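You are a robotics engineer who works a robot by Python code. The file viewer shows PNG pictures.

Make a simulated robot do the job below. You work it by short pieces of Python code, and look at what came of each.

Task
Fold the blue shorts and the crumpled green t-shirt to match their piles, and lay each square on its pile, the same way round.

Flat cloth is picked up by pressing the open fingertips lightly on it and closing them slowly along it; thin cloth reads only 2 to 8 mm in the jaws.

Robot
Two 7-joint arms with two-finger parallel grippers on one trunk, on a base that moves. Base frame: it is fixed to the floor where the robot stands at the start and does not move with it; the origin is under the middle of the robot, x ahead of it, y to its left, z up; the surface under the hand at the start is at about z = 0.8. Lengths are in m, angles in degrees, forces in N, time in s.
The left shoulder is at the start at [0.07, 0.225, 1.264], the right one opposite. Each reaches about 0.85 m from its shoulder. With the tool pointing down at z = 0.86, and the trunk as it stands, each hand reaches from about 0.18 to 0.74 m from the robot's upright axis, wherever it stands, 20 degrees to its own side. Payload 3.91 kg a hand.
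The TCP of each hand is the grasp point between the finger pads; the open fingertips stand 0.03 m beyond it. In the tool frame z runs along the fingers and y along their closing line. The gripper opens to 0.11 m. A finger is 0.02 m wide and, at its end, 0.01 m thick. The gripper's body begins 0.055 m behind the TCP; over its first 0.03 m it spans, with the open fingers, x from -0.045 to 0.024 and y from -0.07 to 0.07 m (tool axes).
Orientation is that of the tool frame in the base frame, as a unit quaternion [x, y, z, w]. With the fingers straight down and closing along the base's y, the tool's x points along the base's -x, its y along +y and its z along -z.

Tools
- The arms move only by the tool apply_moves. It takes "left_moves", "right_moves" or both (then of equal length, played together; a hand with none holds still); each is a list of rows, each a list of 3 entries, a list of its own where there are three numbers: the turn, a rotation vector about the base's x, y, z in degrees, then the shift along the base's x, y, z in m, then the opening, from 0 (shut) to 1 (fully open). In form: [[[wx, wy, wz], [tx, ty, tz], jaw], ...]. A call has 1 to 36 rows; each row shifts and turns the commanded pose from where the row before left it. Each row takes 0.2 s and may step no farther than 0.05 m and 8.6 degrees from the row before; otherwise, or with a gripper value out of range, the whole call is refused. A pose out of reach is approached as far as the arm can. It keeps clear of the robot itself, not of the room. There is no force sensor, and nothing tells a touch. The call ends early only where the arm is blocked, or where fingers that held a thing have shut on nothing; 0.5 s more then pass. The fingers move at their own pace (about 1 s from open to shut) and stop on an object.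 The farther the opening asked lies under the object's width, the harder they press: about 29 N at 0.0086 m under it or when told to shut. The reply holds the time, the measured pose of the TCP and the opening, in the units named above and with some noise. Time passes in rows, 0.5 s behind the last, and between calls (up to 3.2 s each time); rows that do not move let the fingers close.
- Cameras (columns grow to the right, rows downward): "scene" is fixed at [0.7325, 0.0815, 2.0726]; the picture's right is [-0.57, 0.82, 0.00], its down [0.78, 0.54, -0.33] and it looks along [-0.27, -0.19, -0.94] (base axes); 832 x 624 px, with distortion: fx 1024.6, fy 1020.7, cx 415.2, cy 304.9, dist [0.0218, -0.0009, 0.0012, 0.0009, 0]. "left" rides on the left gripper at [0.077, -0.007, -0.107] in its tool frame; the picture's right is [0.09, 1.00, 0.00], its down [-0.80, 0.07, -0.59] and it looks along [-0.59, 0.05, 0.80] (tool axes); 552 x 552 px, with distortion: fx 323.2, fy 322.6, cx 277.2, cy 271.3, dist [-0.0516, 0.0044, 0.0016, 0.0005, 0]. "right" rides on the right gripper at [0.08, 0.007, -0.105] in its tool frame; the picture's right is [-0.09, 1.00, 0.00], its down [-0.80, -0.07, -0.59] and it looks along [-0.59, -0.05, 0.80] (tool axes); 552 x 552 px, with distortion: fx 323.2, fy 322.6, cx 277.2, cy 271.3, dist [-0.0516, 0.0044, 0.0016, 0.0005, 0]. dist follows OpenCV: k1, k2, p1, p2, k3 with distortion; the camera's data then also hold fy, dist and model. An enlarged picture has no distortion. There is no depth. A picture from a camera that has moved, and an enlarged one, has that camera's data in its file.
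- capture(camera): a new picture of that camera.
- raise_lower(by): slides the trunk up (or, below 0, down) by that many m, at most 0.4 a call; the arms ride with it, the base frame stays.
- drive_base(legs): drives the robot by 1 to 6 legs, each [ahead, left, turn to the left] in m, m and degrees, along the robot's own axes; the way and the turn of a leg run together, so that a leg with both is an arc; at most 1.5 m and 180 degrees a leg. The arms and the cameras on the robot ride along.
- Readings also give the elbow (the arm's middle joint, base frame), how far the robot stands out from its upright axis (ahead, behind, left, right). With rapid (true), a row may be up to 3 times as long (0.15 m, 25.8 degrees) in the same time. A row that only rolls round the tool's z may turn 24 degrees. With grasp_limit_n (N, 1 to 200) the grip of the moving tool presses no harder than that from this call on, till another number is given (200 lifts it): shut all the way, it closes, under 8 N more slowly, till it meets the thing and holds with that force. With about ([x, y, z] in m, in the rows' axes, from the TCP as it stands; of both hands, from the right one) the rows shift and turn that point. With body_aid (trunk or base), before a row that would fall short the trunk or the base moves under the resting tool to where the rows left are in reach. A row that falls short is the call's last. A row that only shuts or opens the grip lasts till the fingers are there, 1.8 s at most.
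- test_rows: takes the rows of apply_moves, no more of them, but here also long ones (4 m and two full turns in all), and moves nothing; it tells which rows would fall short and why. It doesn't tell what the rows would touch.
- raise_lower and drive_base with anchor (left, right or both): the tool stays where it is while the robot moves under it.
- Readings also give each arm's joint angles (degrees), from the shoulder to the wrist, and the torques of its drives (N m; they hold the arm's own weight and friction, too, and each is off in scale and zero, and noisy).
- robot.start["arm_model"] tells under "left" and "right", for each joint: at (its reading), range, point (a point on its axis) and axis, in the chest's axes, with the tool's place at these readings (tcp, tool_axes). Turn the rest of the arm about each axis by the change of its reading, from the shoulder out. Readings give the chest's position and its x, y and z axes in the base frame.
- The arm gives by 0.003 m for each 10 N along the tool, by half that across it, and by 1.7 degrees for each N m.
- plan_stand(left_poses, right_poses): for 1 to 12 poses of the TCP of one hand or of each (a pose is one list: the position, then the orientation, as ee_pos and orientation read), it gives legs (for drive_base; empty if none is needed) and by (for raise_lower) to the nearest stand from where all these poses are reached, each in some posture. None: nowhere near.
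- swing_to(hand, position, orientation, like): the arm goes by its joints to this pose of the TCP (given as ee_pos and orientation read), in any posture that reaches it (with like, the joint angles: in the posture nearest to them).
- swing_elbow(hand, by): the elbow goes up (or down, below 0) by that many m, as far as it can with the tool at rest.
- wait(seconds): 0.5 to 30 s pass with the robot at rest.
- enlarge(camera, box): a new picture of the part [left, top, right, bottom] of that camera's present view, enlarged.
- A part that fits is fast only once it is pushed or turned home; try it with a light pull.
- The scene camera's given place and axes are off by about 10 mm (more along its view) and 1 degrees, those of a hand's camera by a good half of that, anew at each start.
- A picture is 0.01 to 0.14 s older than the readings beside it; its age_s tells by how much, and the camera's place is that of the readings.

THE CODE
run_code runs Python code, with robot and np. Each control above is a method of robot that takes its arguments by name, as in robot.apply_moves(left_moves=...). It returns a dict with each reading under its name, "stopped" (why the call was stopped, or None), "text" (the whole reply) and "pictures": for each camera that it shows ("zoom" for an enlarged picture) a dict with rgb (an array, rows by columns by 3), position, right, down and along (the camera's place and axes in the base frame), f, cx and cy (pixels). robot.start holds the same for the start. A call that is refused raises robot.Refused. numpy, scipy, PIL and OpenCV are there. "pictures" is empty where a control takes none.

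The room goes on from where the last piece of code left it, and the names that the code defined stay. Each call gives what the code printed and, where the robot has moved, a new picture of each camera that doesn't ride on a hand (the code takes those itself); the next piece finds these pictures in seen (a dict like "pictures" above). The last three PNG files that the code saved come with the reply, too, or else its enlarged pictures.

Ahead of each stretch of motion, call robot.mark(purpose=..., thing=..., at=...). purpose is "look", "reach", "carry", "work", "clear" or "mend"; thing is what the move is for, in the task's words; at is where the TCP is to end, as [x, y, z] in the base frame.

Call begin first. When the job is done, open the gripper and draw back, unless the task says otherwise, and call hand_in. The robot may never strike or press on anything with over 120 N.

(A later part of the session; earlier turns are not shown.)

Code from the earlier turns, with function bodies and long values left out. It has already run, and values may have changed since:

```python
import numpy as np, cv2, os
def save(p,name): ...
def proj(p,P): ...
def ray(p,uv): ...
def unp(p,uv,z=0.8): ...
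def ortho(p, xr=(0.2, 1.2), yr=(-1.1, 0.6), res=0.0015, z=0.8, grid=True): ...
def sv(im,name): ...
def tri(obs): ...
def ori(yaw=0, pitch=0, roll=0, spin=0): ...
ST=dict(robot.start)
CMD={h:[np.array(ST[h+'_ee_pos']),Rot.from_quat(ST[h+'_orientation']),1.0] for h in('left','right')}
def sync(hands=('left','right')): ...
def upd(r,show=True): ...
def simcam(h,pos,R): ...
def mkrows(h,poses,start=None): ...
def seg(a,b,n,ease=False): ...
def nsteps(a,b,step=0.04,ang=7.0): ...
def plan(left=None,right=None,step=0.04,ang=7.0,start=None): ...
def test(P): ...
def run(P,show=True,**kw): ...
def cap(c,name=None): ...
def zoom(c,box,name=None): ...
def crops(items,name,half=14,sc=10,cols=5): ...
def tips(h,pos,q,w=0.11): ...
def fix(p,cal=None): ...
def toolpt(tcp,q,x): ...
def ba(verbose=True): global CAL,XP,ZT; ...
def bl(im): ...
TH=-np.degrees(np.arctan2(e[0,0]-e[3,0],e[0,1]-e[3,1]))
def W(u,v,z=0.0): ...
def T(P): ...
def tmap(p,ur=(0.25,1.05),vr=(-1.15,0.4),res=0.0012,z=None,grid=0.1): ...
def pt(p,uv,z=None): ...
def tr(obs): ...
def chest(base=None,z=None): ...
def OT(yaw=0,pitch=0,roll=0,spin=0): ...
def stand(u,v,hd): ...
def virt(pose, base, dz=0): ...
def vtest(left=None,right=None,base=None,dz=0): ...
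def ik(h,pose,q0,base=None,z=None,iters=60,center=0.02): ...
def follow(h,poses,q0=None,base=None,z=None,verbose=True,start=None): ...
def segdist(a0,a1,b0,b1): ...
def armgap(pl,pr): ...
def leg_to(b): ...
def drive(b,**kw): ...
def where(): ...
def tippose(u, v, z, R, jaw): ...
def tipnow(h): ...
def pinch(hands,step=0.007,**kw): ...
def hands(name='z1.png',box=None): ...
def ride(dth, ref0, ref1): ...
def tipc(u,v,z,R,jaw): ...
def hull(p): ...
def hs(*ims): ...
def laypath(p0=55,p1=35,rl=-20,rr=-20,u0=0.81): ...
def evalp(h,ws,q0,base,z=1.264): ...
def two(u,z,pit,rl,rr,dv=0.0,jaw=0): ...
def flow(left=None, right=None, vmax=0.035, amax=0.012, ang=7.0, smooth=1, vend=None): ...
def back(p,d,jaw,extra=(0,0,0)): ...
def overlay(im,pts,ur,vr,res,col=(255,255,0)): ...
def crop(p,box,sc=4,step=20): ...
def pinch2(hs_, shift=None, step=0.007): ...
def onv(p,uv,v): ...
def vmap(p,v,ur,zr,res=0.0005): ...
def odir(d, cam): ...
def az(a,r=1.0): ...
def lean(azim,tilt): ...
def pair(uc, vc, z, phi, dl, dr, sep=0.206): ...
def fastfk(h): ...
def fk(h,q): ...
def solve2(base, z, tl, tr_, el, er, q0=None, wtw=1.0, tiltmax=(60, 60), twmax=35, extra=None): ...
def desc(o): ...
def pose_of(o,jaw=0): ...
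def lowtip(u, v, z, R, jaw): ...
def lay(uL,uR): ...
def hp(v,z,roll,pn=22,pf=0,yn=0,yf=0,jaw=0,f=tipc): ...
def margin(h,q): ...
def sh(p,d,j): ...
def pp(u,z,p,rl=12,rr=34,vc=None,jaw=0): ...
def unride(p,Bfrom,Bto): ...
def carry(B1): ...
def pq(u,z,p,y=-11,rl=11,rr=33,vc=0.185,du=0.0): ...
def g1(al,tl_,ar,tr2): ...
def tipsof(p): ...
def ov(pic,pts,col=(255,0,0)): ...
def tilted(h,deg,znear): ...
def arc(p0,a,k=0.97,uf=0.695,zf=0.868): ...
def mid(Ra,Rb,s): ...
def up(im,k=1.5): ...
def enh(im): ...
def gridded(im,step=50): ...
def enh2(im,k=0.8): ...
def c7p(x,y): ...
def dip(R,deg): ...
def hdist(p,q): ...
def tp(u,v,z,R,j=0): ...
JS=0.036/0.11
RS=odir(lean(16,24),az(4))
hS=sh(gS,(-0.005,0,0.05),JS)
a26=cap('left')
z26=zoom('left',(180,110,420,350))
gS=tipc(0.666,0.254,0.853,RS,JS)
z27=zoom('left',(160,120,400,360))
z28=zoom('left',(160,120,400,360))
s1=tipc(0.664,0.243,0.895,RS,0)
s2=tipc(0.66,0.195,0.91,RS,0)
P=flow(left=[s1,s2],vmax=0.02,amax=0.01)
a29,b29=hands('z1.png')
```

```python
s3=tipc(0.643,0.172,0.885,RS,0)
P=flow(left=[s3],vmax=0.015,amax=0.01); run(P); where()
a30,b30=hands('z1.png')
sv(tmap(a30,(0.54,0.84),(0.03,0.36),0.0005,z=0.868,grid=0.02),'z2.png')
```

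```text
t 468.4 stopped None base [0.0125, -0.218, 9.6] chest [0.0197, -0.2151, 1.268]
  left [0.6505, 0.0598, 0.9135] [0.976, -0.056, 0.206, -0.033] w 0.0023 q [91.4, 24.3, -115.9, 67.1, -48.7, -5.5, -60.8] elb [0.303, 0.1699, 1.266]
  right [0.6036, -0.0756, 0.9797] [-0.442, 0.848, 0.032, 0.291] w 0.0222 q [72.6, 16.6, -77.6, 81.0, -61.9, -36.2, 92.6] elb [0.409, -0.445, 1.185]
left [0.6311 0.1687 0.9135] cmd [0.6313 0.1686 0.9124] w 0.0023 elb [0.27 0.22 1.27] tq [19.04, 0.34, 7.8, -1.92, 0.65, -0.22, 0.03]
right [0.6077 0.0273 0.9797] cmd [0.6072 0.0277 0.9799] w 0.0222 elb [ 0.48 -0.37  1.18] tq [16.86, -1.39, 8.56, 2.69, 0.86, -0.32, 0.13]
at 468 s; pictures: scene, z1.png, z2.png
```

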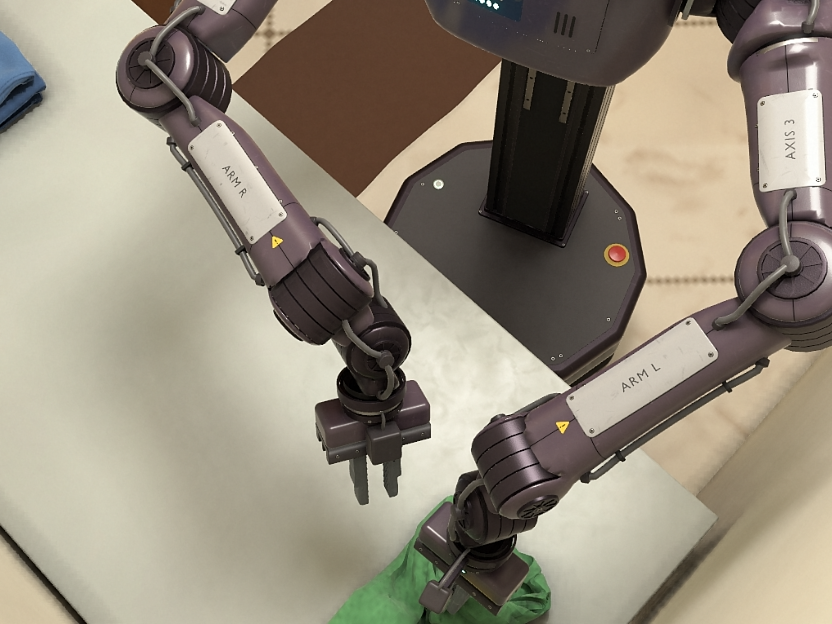

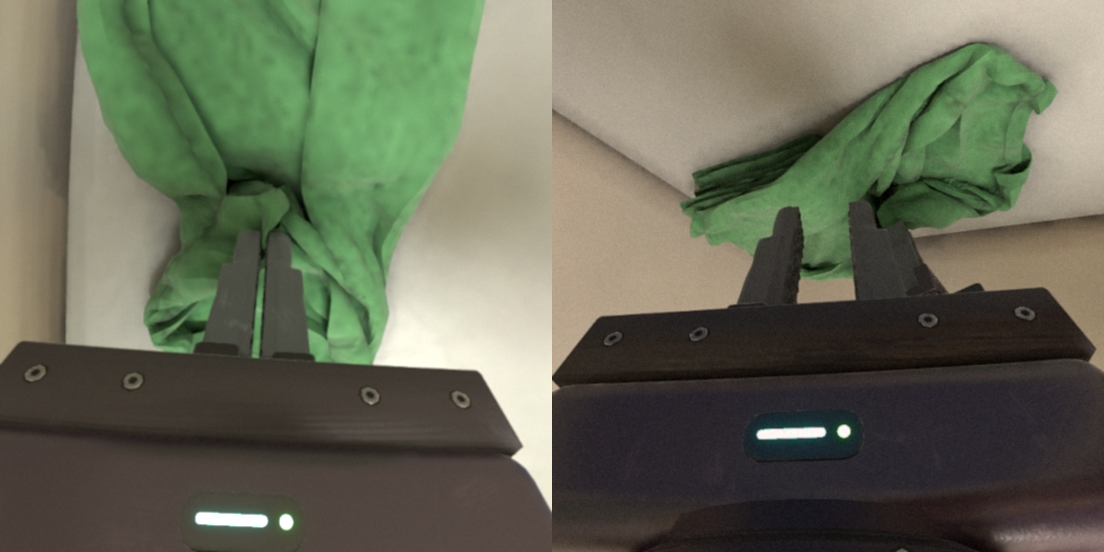

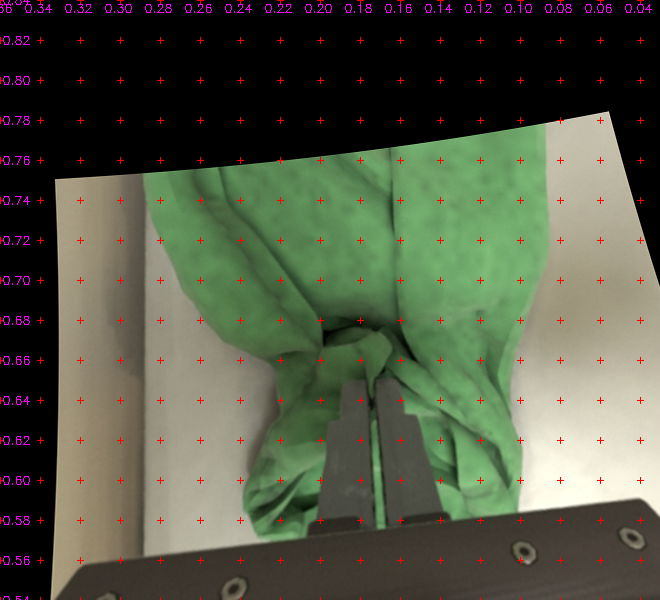

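```python
s4=tipc(0.643,0.174,0.853,RS,0); Jl=0.024/0.11
P=flow(left=[s4],vmax=0.015,amax=0.01); P['left'].append((s4[0],s4[1],Jl)); run(P,False)
lU=tipc(0.585,0.235,0.95,OT(-11,22,16,-90),0.04/0.11)
print(hull(lU).max(0)); follow('left',[lU])
for B in [stand(-0.02,-0.22,19.5)]:
    Bn=ST['robot x, y, heading']; pl=unride(lU,Bn,B); print(T(pl[0]))
    follow('left',[pl])
```

```text
[0.61616362 0.31398684 1.12915938]
   left [0.57 0.23 0.98] err 0.000 0.0 worst 0.000 [ 86.  42. -93.  82. -64. -22.   8.] elb [0.2  0.28 1.25] j5 [0.47 0.2  1.22]
[0.64338529 0.23422667 0.97673799]
   left [0.64 0.23 0.98] err 0.000 0.0 worst 0.000 [ 85.  28. -92.  59. -62. -17.  -1.] elb [0.26 0.24 1.24] j5 [0.54 0.2  1.22]
at 470 s; pictures: scene
```

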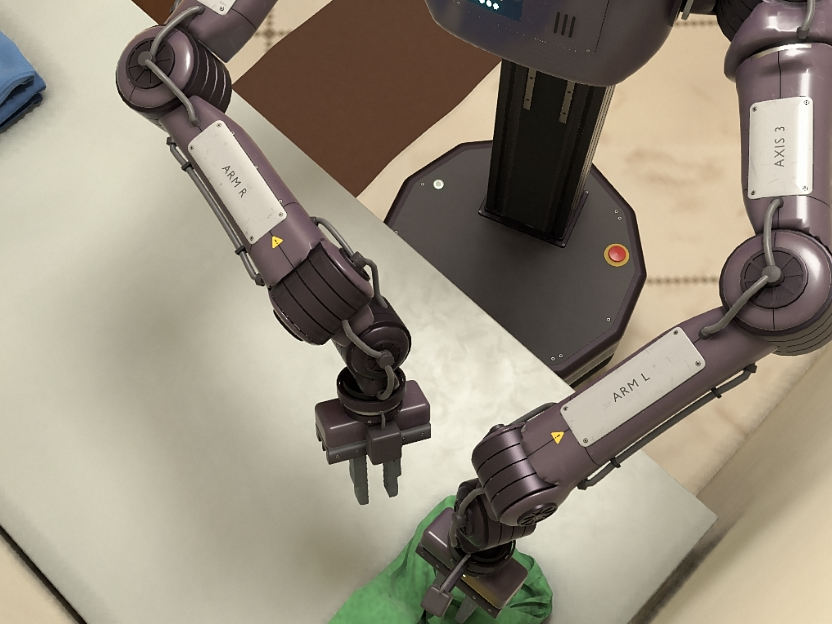

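```python
Bn=ST['robot x, y, heading']
B9=stand(-0.005,-0.222,19.5); B10=stand(0.262,-0.2,17.8)
RLs=OT(-6,15,19,-90); RRs=OT(0,15,26,90); JP=0.045/0.11
HL=tipc(0.575,0.238,0.935,RLs,JP); HR=tipc(0.555,0.075,0.925,RRs,JP)
pl=unride(HL,Bn,B9); pr=unride(HR,Bn,B9)
ol=follow('left',[pl]); orr=follow('right',[pr]); print(hdist(pl,pr))
gl=tipc(0.57,0.25,0.805,RLs,JP); gr=tipc(0.545,0.10,0.806,RRs,JP); print(hull(gl).max(0),hdist(gl,gr))
RLe=OT(-6,26,20,-90); RRe=OT(0,28,30,90)
ul=tipc(0.565,0.26,0.985,RLe,0); ur=tipc(0.56,0.11,0.985,RRe,0)
ol=follow('left',[HL,gl,ul],q0=ol[-1][0],base=B9,z=1.265); orr=follow('right',[HR,gr,ur],q0=orr[-1][0],base=B9,z=1.265)
el=unride(ul,B10,B9); er=unride(ur,B10,B9)
fl=tipc(0.88,0.26,0.885,RLe,0); fr=tipc(0.88,0.11,0.885,RRe,0)
follow('left',[el,fl,sh(fl,(0.025,0,0),0)],q0=ol[-1][0],base=B10,z=1.265); follow('right',[er,fr,sh(fr,(0.025,0,0),0)],q0=orr[-1][0],base=B10,z=1.265)
print(hull(fl).max(0),hull(fr).max(0),hdist(fl,fr))
```

```text
left [0.62 0.24 0.96] err 0.000 0.0 worst 0.000 [ 85.  24. -94.  55. -70. -21.   5.] elb [0.27 0.22 1.24] j5 [0.55 0.18 1.21]
   right [0.6  0.07 0.95] err 0.000 0.0 worst 0.000 [ 76.   9. -84.  66. -57. -19.  63.] elb [ 0.47 -0.33  1.2 ] j5 [ 0.56 -0.06  1.18]
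0.06451502674674622
[0.61402543 0.31385549 0.99045148] 0.048828934503958824
   left [0.57 0.23 0.96] err 0.000 0.0 worst 0.000 [ 85.  25. -94.  54. -70. -20.   4.] elb [0.21 0.21 1.24] j5 [0.5  0.18 1.21]
   left [0.56 0.24 0.83] err 0.000 0.0 worst 0.000 [ 73.  19. -98.  40. -53. -18.  -3.] elb [0.22 0.18 1.18] j5 [0.49 0.19 1.08]
   left [0.55 0.25 1.01] err 0.000 0.0 worst 0.000 [ 87.  39. -90.  74. -65. -25.   8.] elb [0.16 0.26 1.25] j5 [0.44 0.2  1.24]
   right [0.55 0.06 0.95] err 0.000 0.0 worst 0.000 [ 76.   8. -84.  64. -57. -19.  62.] elb [ 0.42 -0.33  1.2 ] j5 [ 0.51 -0.06  1.18]
   right [0.54 0.09 0.83] err 0.000 0.0 worst 0.000 [ 66.  -3. -91.  45. -42. -16.  53.] elb [ 0.38 -0.29  1.15] j5 [ 0.49 -0.04  1.06]
   right [0.55 0.1  1.01] err 0.000 0.0 worst 0.000 [ 79.   7. -84.  71. -52. -29.  61.] elb [ 0.42 -0.33  1.21] j5 [ 0.48 -0.05  1.21]
   left [0.83 0.26 1.01] err 0.000 0.0 worst 0.000 [ 87.  39. -90.  74. -65. -25.   8.] elb [0.44 0.28 1.25] j5 [0.72 0.21 1.24]
   left [0.87 0.25 0.91] err 0.000 0.0 worst 0.000 [ 78.  29. -94.  56. -51. -25.   2.] elb [0.48 0.24 1.21] j5 [0.75 0.2  1.14]
   left [0.89 0.25 0.91] err 0.000 0.0 worst 0.000 [ 78.  22. -94.  46. -50. -22.  -1.] elb [0.5  0.21 1.21] j5 [0.77 0.2  1.14]
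   right [0.82 0.1  1.01] err 0.000 0.0 worst 0.000 [ 79.   7. -84.  71. -52. -29.  61.] elb [ 0.68 -0.32  1.21] j5 [ 0.75 -0.04  1.21]
   right [0.87 0.1  0.91] err 0.000 0.0 worst 0.000 [ 72.   4. -91.  54. -36. -20.  47.] elb [ 0.67 -0.3   1.17] j5 [ 0.78 -0.05  1.11]
   right [0.89 0.09 0.91] err 0.000 0.0 worst 0.000 [ 73.   1. -91.  46. -36. -16.  44.] elb [ 0.67 -0.29  1.18] j5 [ 0.8  -0.05  1.11]
[0.90699938 0.3239022  1.06376419] [0.91288117 0.10647114 1.05684233] 0.05708212595420928
at 470 s; pictures: none, as the robot has not moved
```

```python
cl=tuple(CMD['left']); cr=tuple(CMD['right'])
P=flow(left=[sh(cl,(-0.003,0.003,0.04),cl[2]),pl],right=[(cr[0],mid(cr[1],pr[1],0.15),cr[2]),pr],vmax=0.035,ang=8.4,amax=0.016)
print(len(P['left']),min(hdist(l,r) for l,r in zip(P['left'],P['right'])),max(hull(p)[:,1].max() for p in P['left']))
robot.mark(purpose='mend',thing='green t-shirt',at=[float(x) for x in gl[0]])
run(P,False)
a31=cap('left')
drive(B9); where()
a32,b32=hands('z1.png')
sv(tmap(a31,(0.48,0.94),(0.03,0.36),0.0006,z=0.868,grid=0.02),'z2.png')
z32=zoom('left',(60,90,360,390)); z32r=zoom('right',(170,20,470,320))
sv(np.hstack([gridded(enh2(z32['rgb'],1.0)),gridded(enh2(z32r['rgb'],1.0))]),'z3.png')
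```

```text
13 0.02369975849906895 0.3093725001358019
t 474.8 stopped None base [-0.0423, -0.2163, 10.2] chest [-0.0386, -0.2153, 1.2673]
  left [0.5938, 0.1317, 0.9642] [0.766, 0.608, 0.209, 0.005] w 0.0433 q [87.4, 25.4, -97.0, 57.6, -69.1, -18.5, 7.5] elb [0.242, 0.174, 1.253]
  right [0.5481, -0.0315, 0.9521] [-0.645, 0.72, 0.045, 0.253] w 0.0452 q [75.3, 9.2, -82.9, 66.7, -57.3, -20.4, 62.9] elb [0.356, -0.404, 1.194]
stand [-0.005 -0.22   0.   ] 19.9 out [0.73, 0.26, 0.41, 0.32]
left [0.5631 0.23   0.9642] cmd [0.5631 0.23   0.9642] w 0.0433 elb [0.21 0.21 1.25] tq [19.8, -0.31, 7.14, -0.61, 0.61, -0.19, -0.1]
right [0.5456 0.0614 0.9521] cmd [0.5456 0.0614 0.9521] w 0.0452 elb [ 0.42 -0.34  1.19] tq [17.37, -1.59, 8.02, 2.01, 1.0, -0.06, -0.01]
at 475 s; pictures: scene, z1.png, z2.png, z3.png
```

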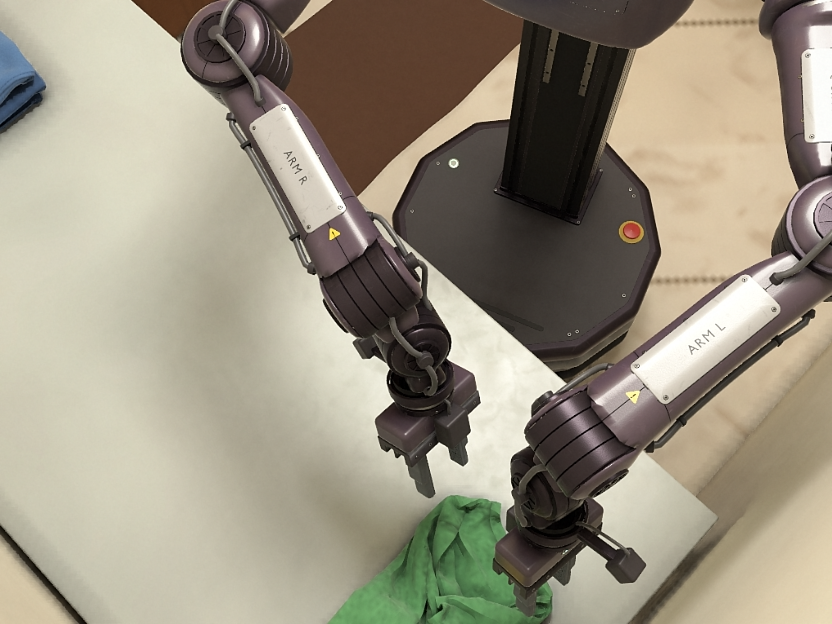

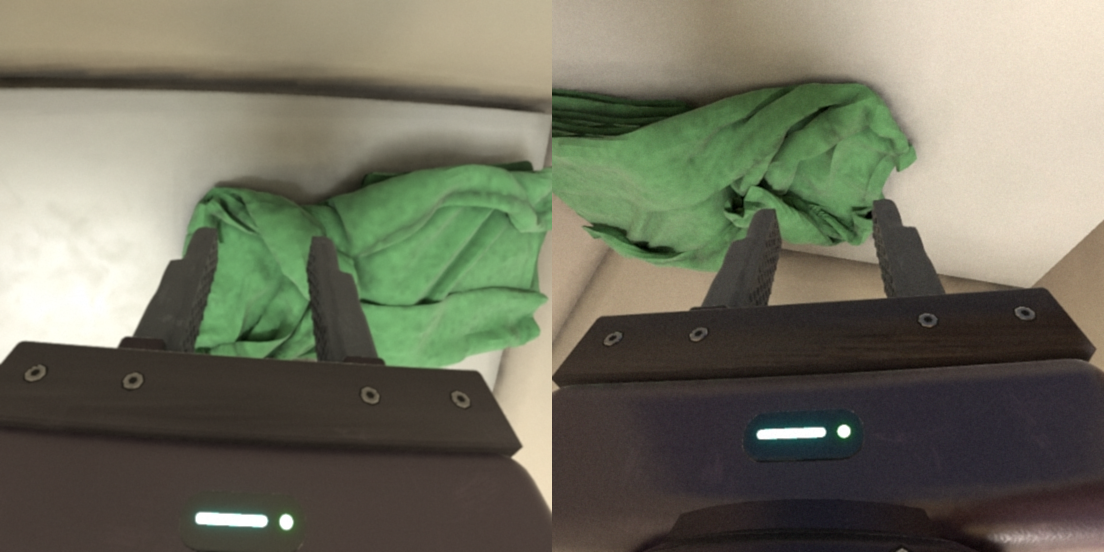

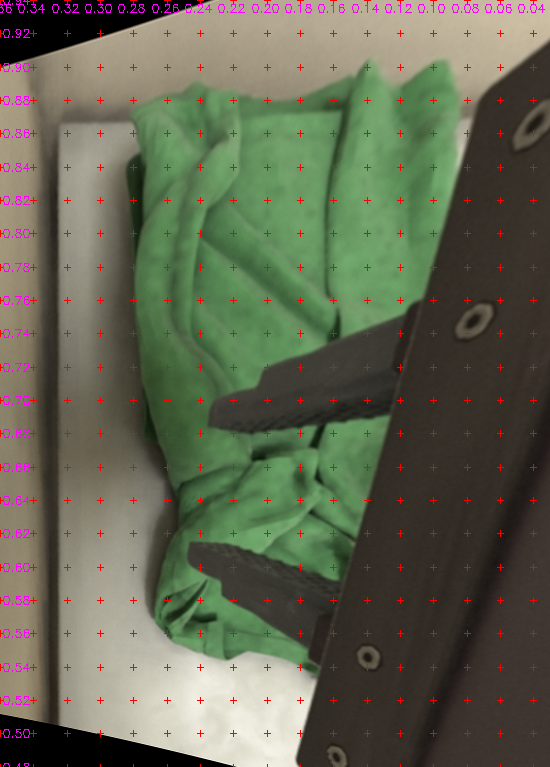

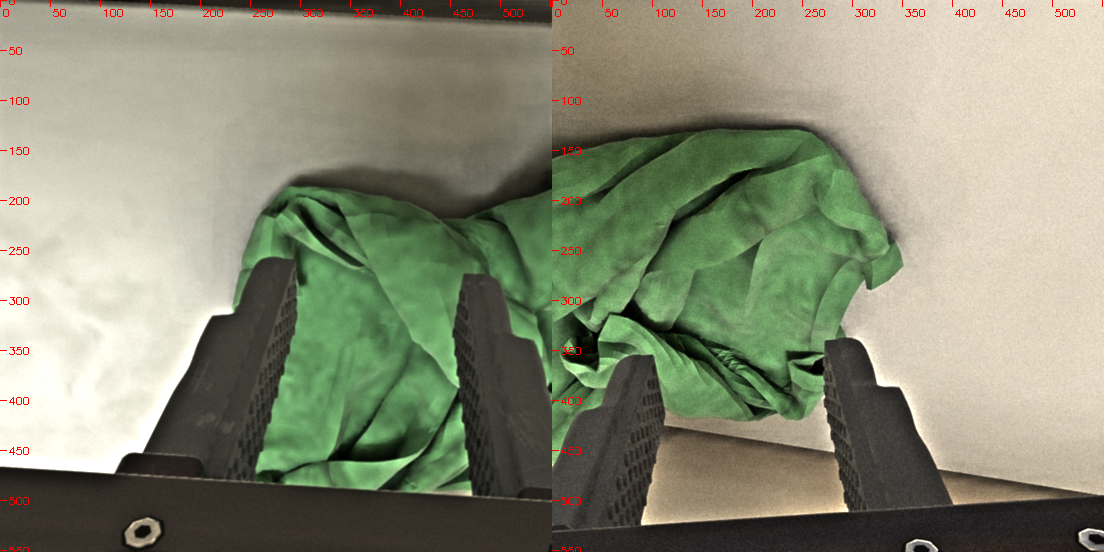

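```python
zs=zoom('scene',(380,470,585,624))
m1=tmap(a31,(0.48,0.68),(0.04,0.30),0.0005,z=0.812,grid=0.02)
m2=tmap(z32,(0.48,0.68),(0.04,0.30),0.0005,z=0.812,grid=0.02)
m3=tmap(z32r,(0.48,0.68),(0.04,0.30),0.0005,z=0.812,grid=0.02)
m4=tmap(zs,(0.48,0.68),(0.04,0.30),0.0005,z=0.812,grid=0.02)
sv(np.vstack([np.hstack([m1,m2]),np.hstack([m3,m4])]),'z1.png')
sv(gridded(enh2(zs['rgb'],0.8)),'z2.png')
```

```text
at 475 s; pictures: z1.png, z2.png
```

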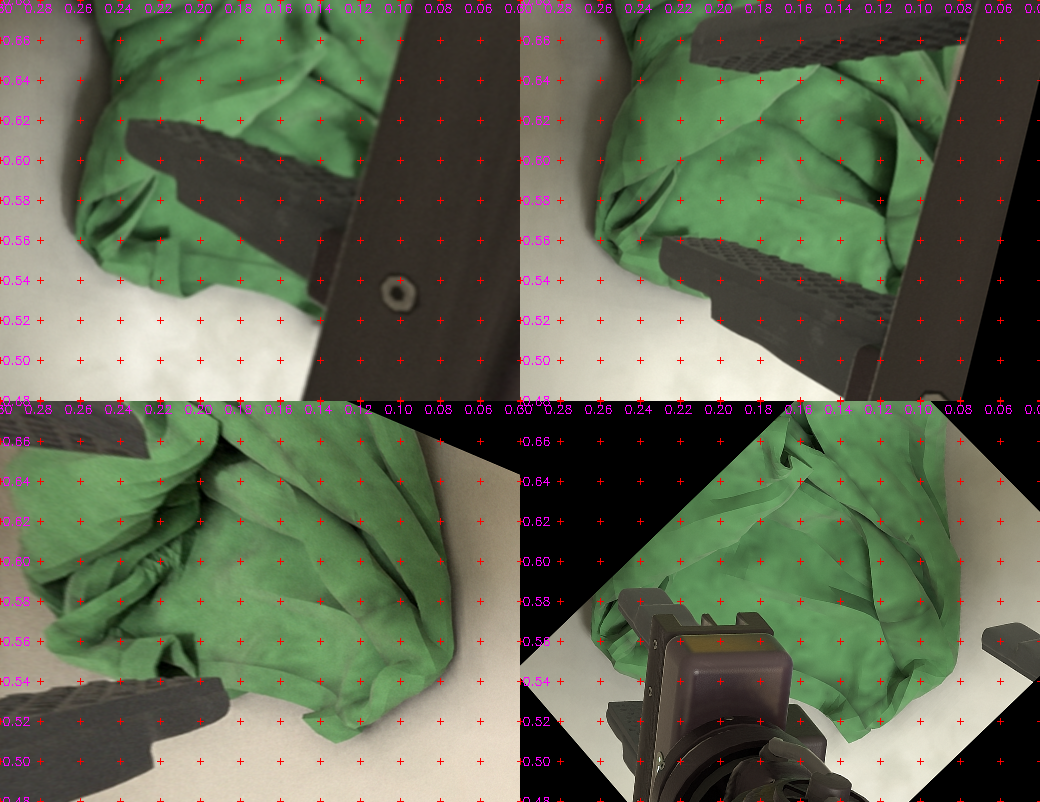

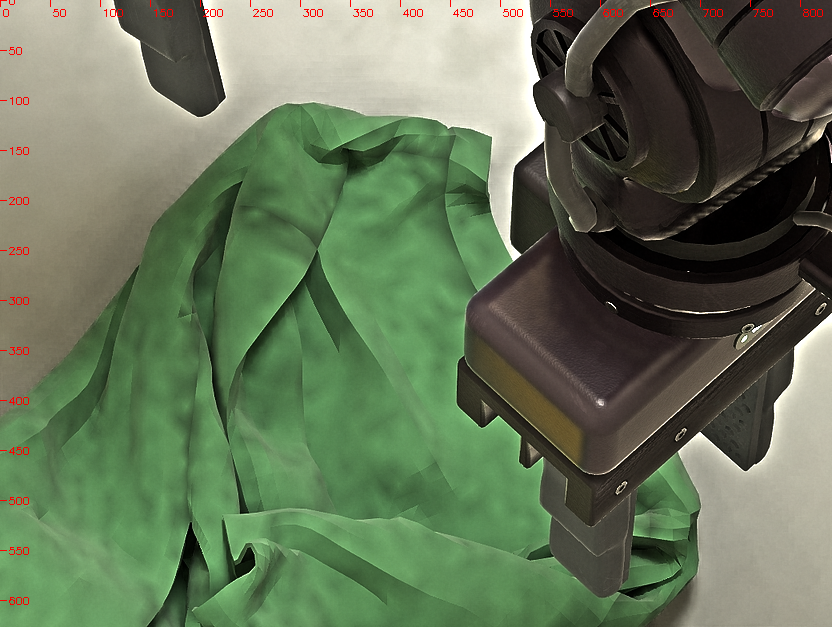

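```python
JP=0.04/0.11
def onTable(uc,vc,R,w,z=0.8008):
    p=tipc(uc,vc,0.81,R,w/0.11)
    C=np.array([[x,y,0.03] for x in(-0.009,0.009) for y in(-w/2-0.009,-w/2,w/2,w/2+0.009)])
    lo=(p[0]+R.apply(C))[:,2].min()
    return (p[0]+[0,0,z-lo],R,w/0.11)
RLs=OT(-4,13,17,-90); RRs=OT(0,13,24,90)
gl=onTable(0.5575,0.247,RLs,0.04); gr=onTable(0.5435,0.098,RRs,0.04)
print([T(x).round(3) for x in tipsof(gl)]); print([T(x).round(3) for x in tipsof(gr)]); print(hull(gl).max(0),hdist(gl,gr))
P=flow(left=[sh(gl,(-0.003,0,0.04),JP),gl],right=[sh(gr,(-0.003,-0.004,0.04),JP),gr],vmax=0.035,amax=0.012,vend=0.006); r=test(P)
if 'every row' in r['text']:
    run(P); where()
    a33,b33=hands('z1.png',(130,100,430,400))
```

```text
[array([0.538, 0.24 , 0.803]), array([0.538, 0.257, 0.808]), array([0.577, 0.237, 0.812]), array([0.577, 0.254, 0.817])]
[array([0.562, 0.106, 0.819]), array([0.564, 0.09 , 0.812]), array([0.523, 0.106, 0.81 ]), array([0.525, 0.09 , 0.803])]
[0.60559178 0.31347815 0.99433085] 0.049873094512335917
every row is in reach
t 476.9 stopped None base [-0.0421, -0.2163, 10.1] chest [-0.0366, -0.215, 1.2672]
  left [0.584, 0.1425, 0.837] [0.764, 0.619, 0.184, -0.001] w 0.0403 q [75.1, 20.3, -99.9, 43.9, -56.5, -16.4, 1.2] elb [0.245, 0.149, 1.19]
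  right [0.5455, -0.0055, 0.837] [-0.646, 0.727, 0.049, 0.228] w 0.0393 q [66.7, -3.0, -88.5, 44.3, -46.2, -16.5, 52.7] elb [0.329, -0.344, 1.15]
left [0.5516 0.239  0.837 ] cmd [0.5505 0.2387 0.8378] w 0.0403 elb [0.22 0.19 1.19] tq [19.21, 0.33, 5.66, -1.03, 0.42, -0.21, -0.01]
right [0.5386 0.0866 0.837 ] cmd [0.5373 0.0858 0.8376] w 0.0393 elb [ 0.38 -0.28  1.15] tq [16.54, -1.7, 5.99, 2.51, 0.52, -0.15, 0.13]
at 477 s; pictures: scene, z1.png
```

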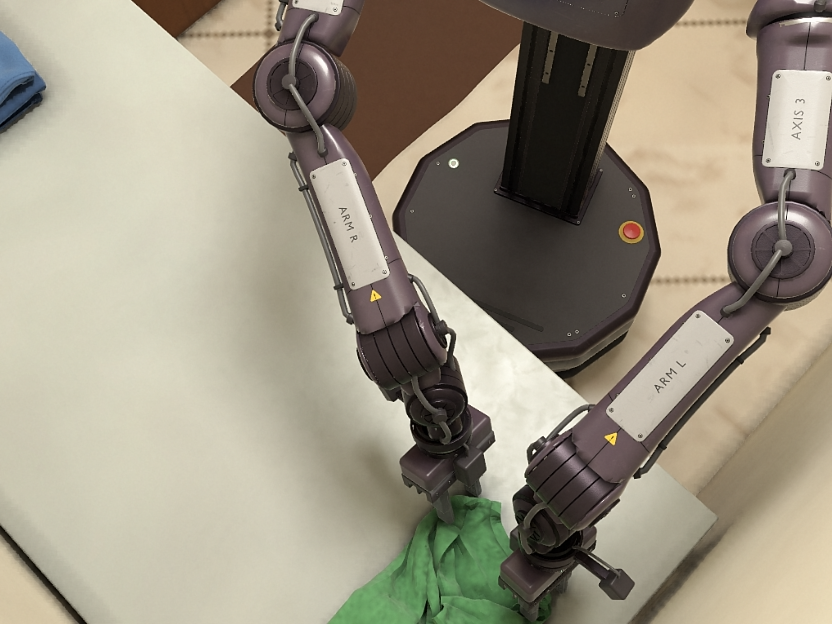

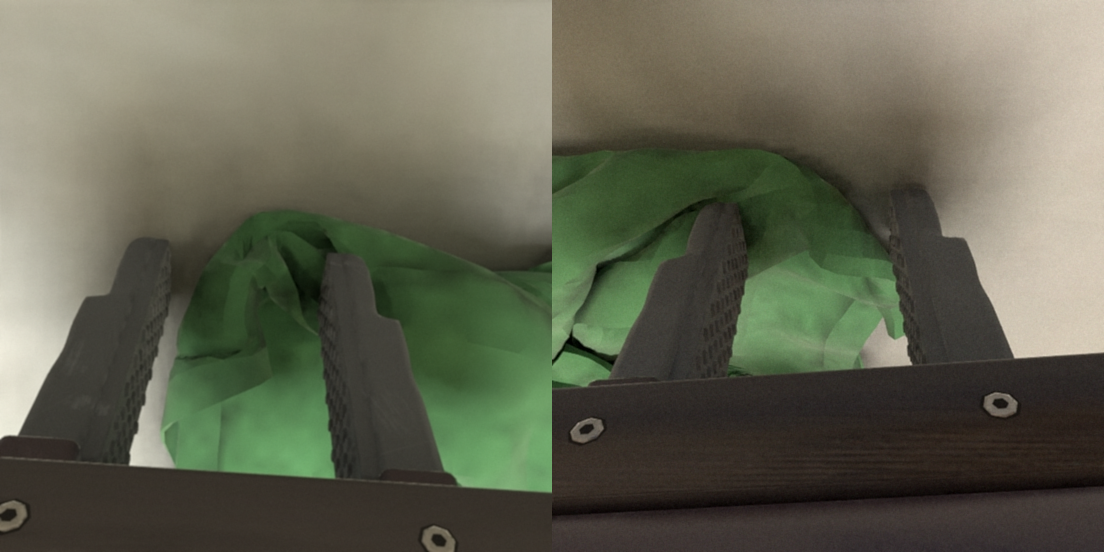

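```python
ws=[0.034,0.027,0.02,0.014]
Pp={'left':[onTable(0.5575+0.005*(i+1)/4,0.247,RLs,w,0.8004) for i,w in enumerate(ws)],'right':[onTable(0.5435+0.005*(i+1)/4,0.098,RRs,w,0.8004) for i,w in enumerate(ws)]}
for h in Pp: Pp[h].append((Pp[h][-1][0],Pp[h][-1][1],0.0))
r=run(Pp); where()
a34,b34=hands('z1.png',(130,100,430,400))
```

```text
t 483.4 stopped None base [-0.0421, -0.2163, 10.1] chest [-0.0369, -0.2155, 1.2672]
  left [0.5899, 0.1409, 0.8351] [0.764, 0.618, 0.183, -0.003] w 0.0038 q [74.8, 17.8, -100.0, 39.8, -56.4, -15.3, -0.1] elb [0.25, 0.137, 1.188]
  right [0.5503, -0.0071, 0.834] [-0.646, 0.727, 0.051, 0.228] w 0.0049 q [66.6, -3.6, -88.5, 42.1, -45.8, -15.2, 51.6] elb [0.328, -0.341, 1.149]
left [0.5577 0.2384 0.8351] cmd [0.5555 0.2387 0.8345] w 0.0038 elb [0.22 0.18 1.19] tq [17.91, 0.59, 4.35, -0.65, 0.23, -0.07, -0.02]
right [0.5436 0.0858 0.834 ] cmd [0.5423 0.0858 0.8343] w 0.0049 elb [ 0.38 -0.28  1.15] tq [16.84, -2.71, 5.64, 2.56, 0.6, -0.02, 0.14]
at 483 s; pictures: scene, z1.png
```

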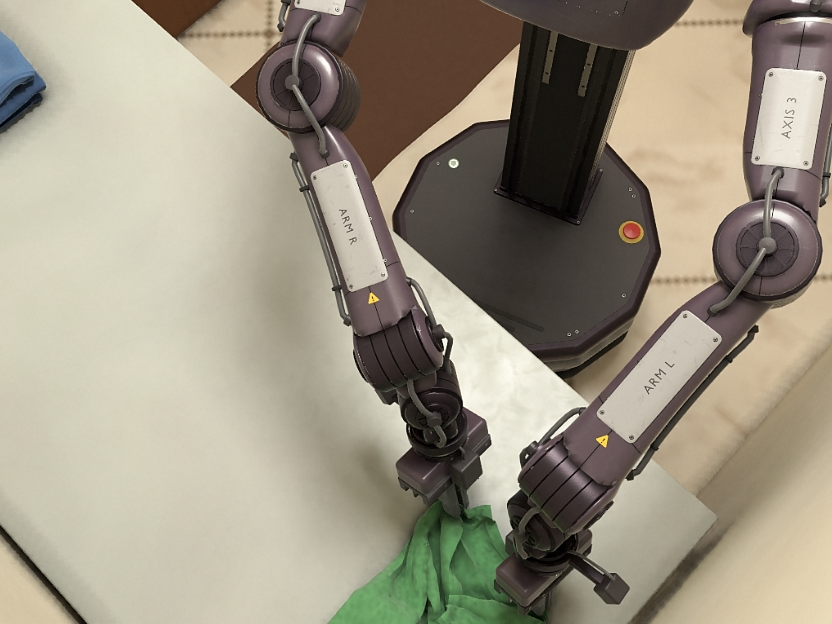

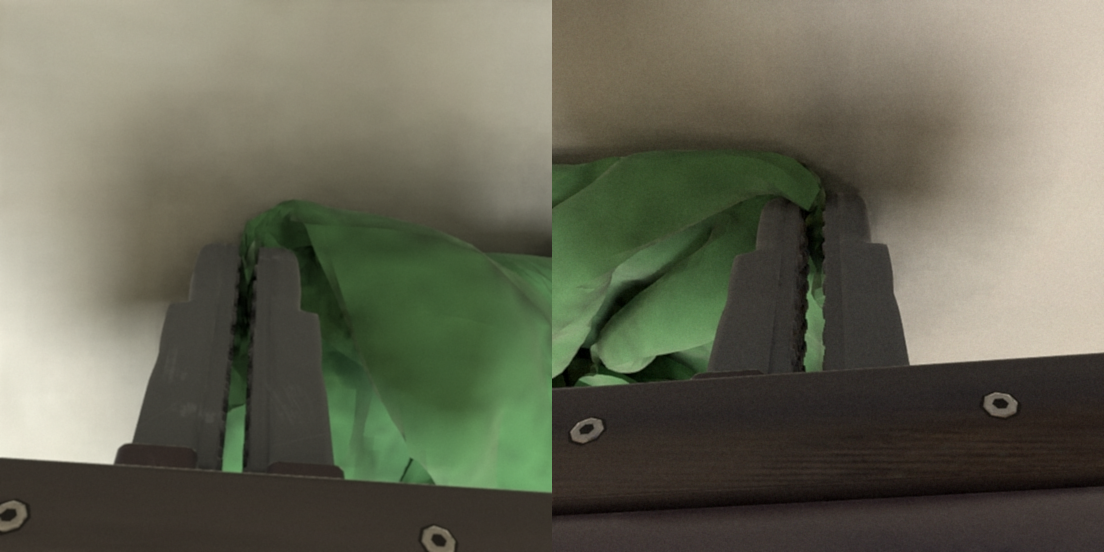

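```python
RLe=OT(-4,24,20,-90); RRe=OT(0,25,28,90)
wl=[tipc(0.553,0.256,0.868,mid(RLs,RLe,0.4),0),tipc(0.562,0.262,0.925,mid(RLs,RLe,0.75),0),tipc(0.588,0.263,0.965,RLe,0)]
wr=[tipc(0.539,0.105,0.868,mid(RRs,RRe,0.4),0),tipc(0.548,0.111,0.928,mid(RRs,RRe,0.75),0),tipc(0.575,0.112,0.968,RRe,0)]
follow('left',wl); print([hull(p)[:,1].max().round(3) for p in wl])
P=flow(left=wl,right=wr,vmax=0.025,amax=0.01); r=test(P)
robot.mark(purpose='mend',thing='green t-shirt',at=[float(x) for x in W(0.835,0.253,0.91)])
if 'every row' in r['text']:
    run(P); where()
    a35,b35=hands('z1.png')
    zs=zoom('scene',(330,440,575,624)); save(zs,'z2.png')
```

```text
left [0.54 0.25 0.9 ] err 0.000 0.0 worst 0.000 [ 80.  29. -98.  59. -59. -21.   6.] elb [0.19 0.23 1.22] j5 [0.47 0.2  1.14]
   left [0.55 0.25 0.95] err 0.000 0.0 worst 0.000 [ 84.  33. -95.  65. -62. -23.   8.] elb [0.18 0.24 1.24] j5 [0.46 0.2  1.19]
   left [0.58 0.25 0.99] err 0.000 0.0 worst 0.000 [ 87.  31. -94.  62. -63. -23.   8.] elb [0.19 0.24 1.25] j5 [0.47 0.2  1.22]
[np.float64(0.32), np.float64(0.324), np.float64(0.324)]
every row is in reach
t 486.0 stopped None base [-0.0421, -0.2163, 10.1] chest [-0.0362, -0.2151, 1.2668]
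  left [0.6121, 0.1527, 0.9902] [0.736, 0.623, 0.259, 0.055] w 0.0036 q [88.4, 31.4, -95.4, 63.4, -63.0, -21.9, 8.7] elb [0.225, 0.2, 1.258]
  right [0.574, 0.001, 0.9913] [-0.649, 0.691, -0.007, 0.317] w 0.0049 q [78.5, 5.2, -83.4, 64.5, -53.0, -26.3, 59.4] elb [0.357, -0.383, 1.209]
left [0.5776 0.2538 0.9902] cmd [0.5758 0.2536 0.9908] w 0.0036 elb [0.19 0.24 1.26] tq [19.39, -0.2, 8.46, -0.61, 0.71, -0.33, 0.0]
right [0.5656 0.0978 0.9913] cmd [0.5638 0.0979 0.992 ] w 0.0049 elb [ 0.42 -0.32  1.21] tq [17.86, -0.49, 8.01, 2.3, 1.1, -0.35, 0.15]
at 486 s; pictures: scene, z1.png, z2.png
```

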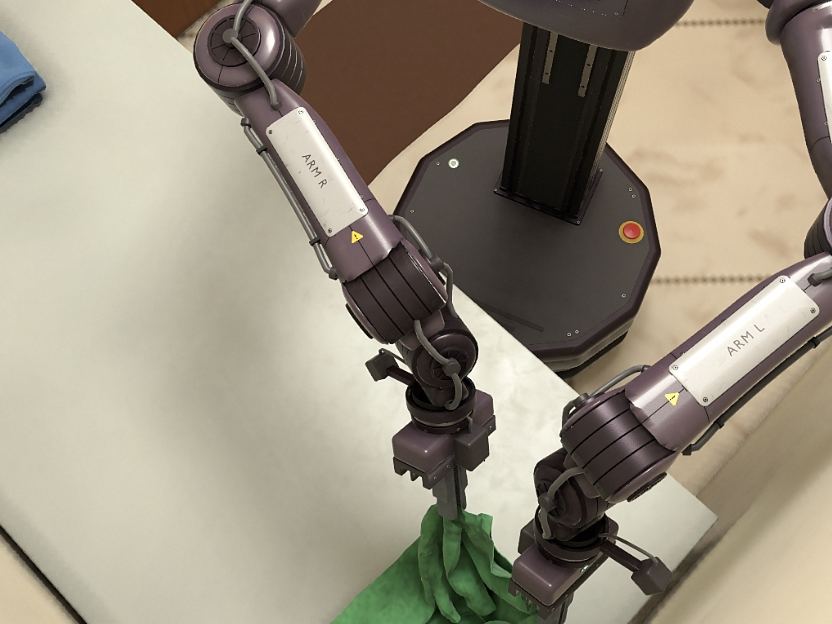

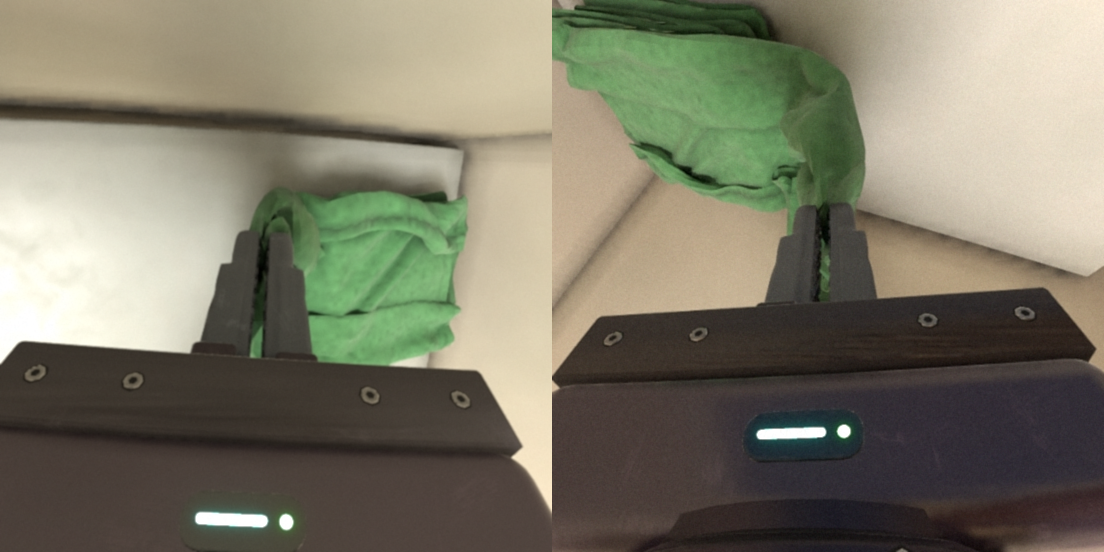

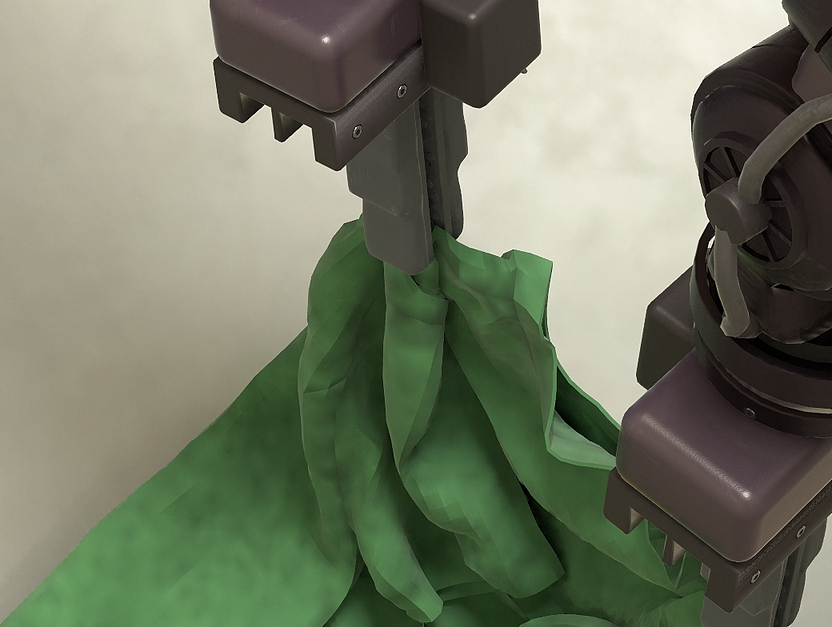

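```python
Bn=ST['robot x, y, heading']; c=T([Bn[0],Bn[1],0])
B10=stand(c[0]+0.21,c[1],Bn[2]-TH); print(leg_to(B10))
drive(B10)
for h in CMD: CMD[h][2]=0.0
where(); print(tipnow('left'),tipnow('right'))
a36,b36=hands('z1.png')
```

```text
[0.19757037703124533, -0.07117546009497626, 0.0]
t 488.9 stopped None base [0.1643, -0.2515, 9.9] chest [0.1715, -0.2496, 1.2668]
  left [0.819, 0.1182, 0.9898] [0.736, 0.623, 0.259, 0.055] w 0.0036 q [88.4, 31.5, -95.4, 63.6, -63.0, -21.9, 8.8] elb [0.432, 0.166, 1.258]
  right [0.7809, -0.0331, 0.991] [-0.649, 0.691, -0.007, 0.317] w 0.0049 q [78.4, 5.2, -83.4, 64.6, -53.0, -26.4, 59.4] elb [0.564, -0.417, 1.209]
stand [ 0.204 -0.22   0.   ] 19.6 out [0.74, 0.26, 0.44, 0.3]
left [0.7873 0.2547 0.9898] cmd [0.7873 0.2547 0.9898] w 0.0036 elb [0.4  0.24 1.26] tq [19.68, 0.64, 8.25, -0.29, 0.73, -0.44, -0.01]
right [0.7753 0.0991 0.991 ] cmd [0.7753 0.0991 0.991 ] w 0.0049 elb [ 0.63 -0.32  1.21] tq [18.05, -0.01, 8.55, 2.5, 0.95, -0.37, 0.12]
[0.8    0.2556 0.9612] [0.7883 0.1053 0.9632]
at 489 s; pictures: scene, z1.png
```

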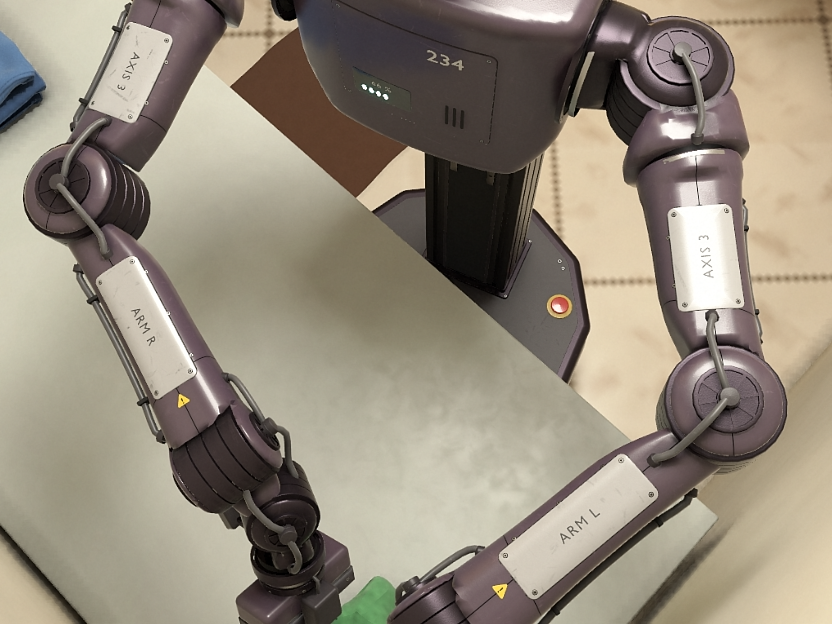

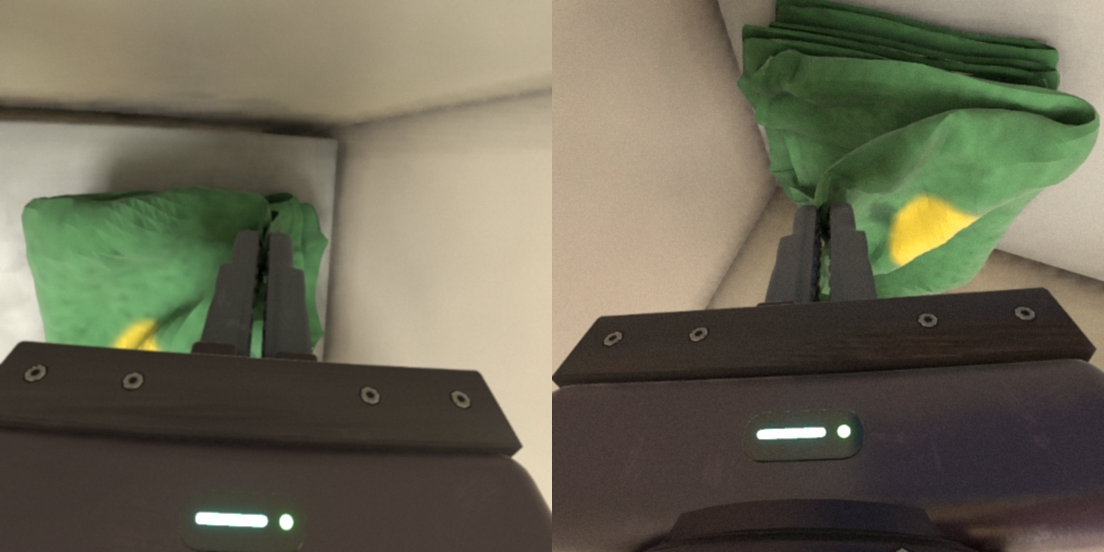

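```python
for z in (0.855,0.868,0.88):
    print(z,'L fold',pt(a36,(24,210),z),pt(a36,(32,260),z),pt(a36,(46,335),z),'R fold',pt(b36,(548,120),z),'R side',pt(b36,(380,68),z),pt(b36,(450,82),z))
print('pile near right',pt(b36,(505,48),0.803),pt(b36,(507,80),0.84))
sv(np.hstack([tmap(a36,(0.62,0.96),(0.05,0.35),0.0005,z=0.872,grid=0.02),tmap(b36,(0.62,0.96),(0.05,0.35),0.0005,z=0.872,grid=0.02)]),'z1.png')
zs=zoom('scene',(320,560,420,624)); save(zs,'z2.png'); print(pt(zs,(480,150),0.87))
```

```text
0.855 L fold [[0.6784 0.2773 0.855 ]] [[0.6774 0.2441 0.855 ]] [[0.6762 0.1881 0.855 ]] R fold [[0.6673 0.1078 0.855 ]] R side [[0.7637 0.0976 0.855 ]] [[0.7241 0.0981 0.855 ]]
0.868 L fold [[0.6816 0.2787 0.868 ]] [[0.6806 0.2472 0.868 ]] [[0.6794 0.1941 0.868 ]] R fold [[0.6721 0.099  0.868 ]] R side [[0.7621 0.0895 0.868 ]] [[0.7251 0.09   0.868 ]]
0.88 L fold [[0.6844 0.28   0.88  ]] [[0.6835 0.25   0.88  ]] [[0.6824 0.1996 0.88  ]] R fold [[0.6767 0.0909 0.88  ]] R side [[0.7605 0.082  0.88  ]] [[0.726  0.0825 0.88  ]]
pile near right [[0.6967 0.1024 0.803 ]] [[0.6941 0.0998 0.84  ]]
[[0.6715 0.0865 0.87  ]]
at 489 s; pictures: z1.png, z2.png
```

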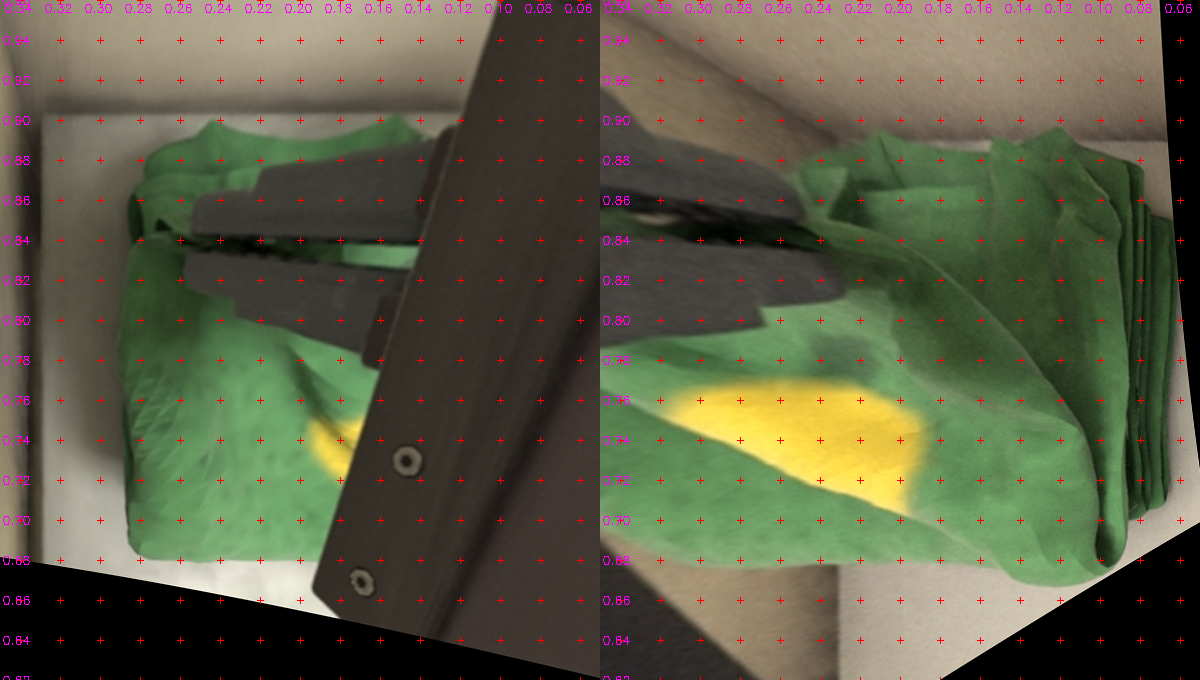

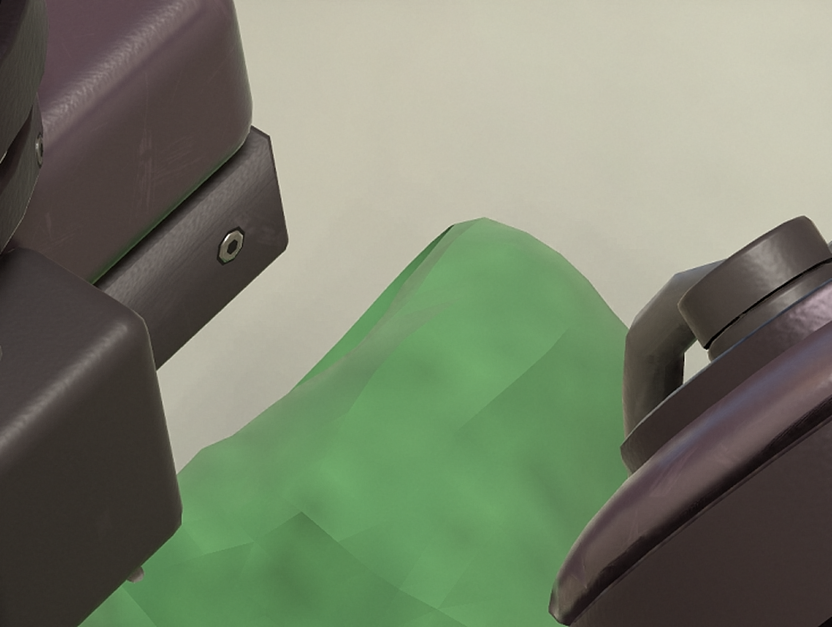

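```python
for pit in (24,30):
    RLf=OT(-4,pit,20,-90); RRf=OT(0,pit+2,28,90)
    fl=tipc(0.862,0.261,0.888,RLf,0); fr=tipc(0.868,0.11,0.888,RRf,0)
    follow('left',[fl,tipc(0.895,0.261,0.885,RLf,0)]); follow('right',[fr,tipc(0.90,0.11,0.885,RRf,0)])
    print(vtest(left=[fl,tipc(0.895,0.261,0.885,RLf,0)],right=[fr,tipc(0.90,0.11,0.885,RRf,0)]))
```

```text
left [0.85 0.25 0.91] err 0.000 0.0 worst 0.000 [ 80.   7. -99.  21. -51. -12.  -5.] elb [0.47 0.14 1.21] j5 [0.74 0.18 1.14]
   left [0.88 0.25 0.91] err 0.001 0.2 worst 0.002 [ 70.  -2. -18.   7.  -1. -48. -95.] elb [0.47 0.1  1.18] j5 [0.73 0.17 1.09]
   right [0.86 0.1  0.91] err 0.000 0.0 worst 0.000 [ 74.  -6. -89.  31. -39. -11.  41.] elb [ 0.6  -0.26  1.19] j5 [ 0.76 -0.04  1.12]
   right [0.89 0.1  0.91] err 0.000 0.0 worst 0.000 [  76.  -20. -141.    8.  -23.   25.   80.] elb [ 0.56 -0.21  1.18] j5 [ 0.76 -0.02  1.1 ]
every row is in reach
   left [0.85 0.25 0.91] err 0.000 0.0 worst 0.000 [ 79.  18. -98.  39. -45. -18.  -0.] elb [0.44 0.18 1.21] j5 [0.72 0.19 1.13]
   left [0.88 0.25 0.91] err 0.000 0.0 worst 0.000 [ 74.   1. -67.   5. -36. -25. -37.] elb [0.47 0.11 1.19] j5 [0.73 0.2  1.12]
   right [0.85 0.1  0.91] err 0.000 0.0 worst 0.000 [ 73.  -2. -92.  40. -34. -18.  42.] elb [ 0.61 -0.28  1.18] j5 [ 0.75 -0.04  1.11]
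   right [0.89 0.1  0.91] err 0.000 0.0 worst 0.000 [ 73. -11. -92.  20. -33.  -8.  36.] elb [ 0.58 -0.24  1.18] j5 [ 0.77 -0.04  1.11]
every row is in reach
at 489 s; pictures: scene
```

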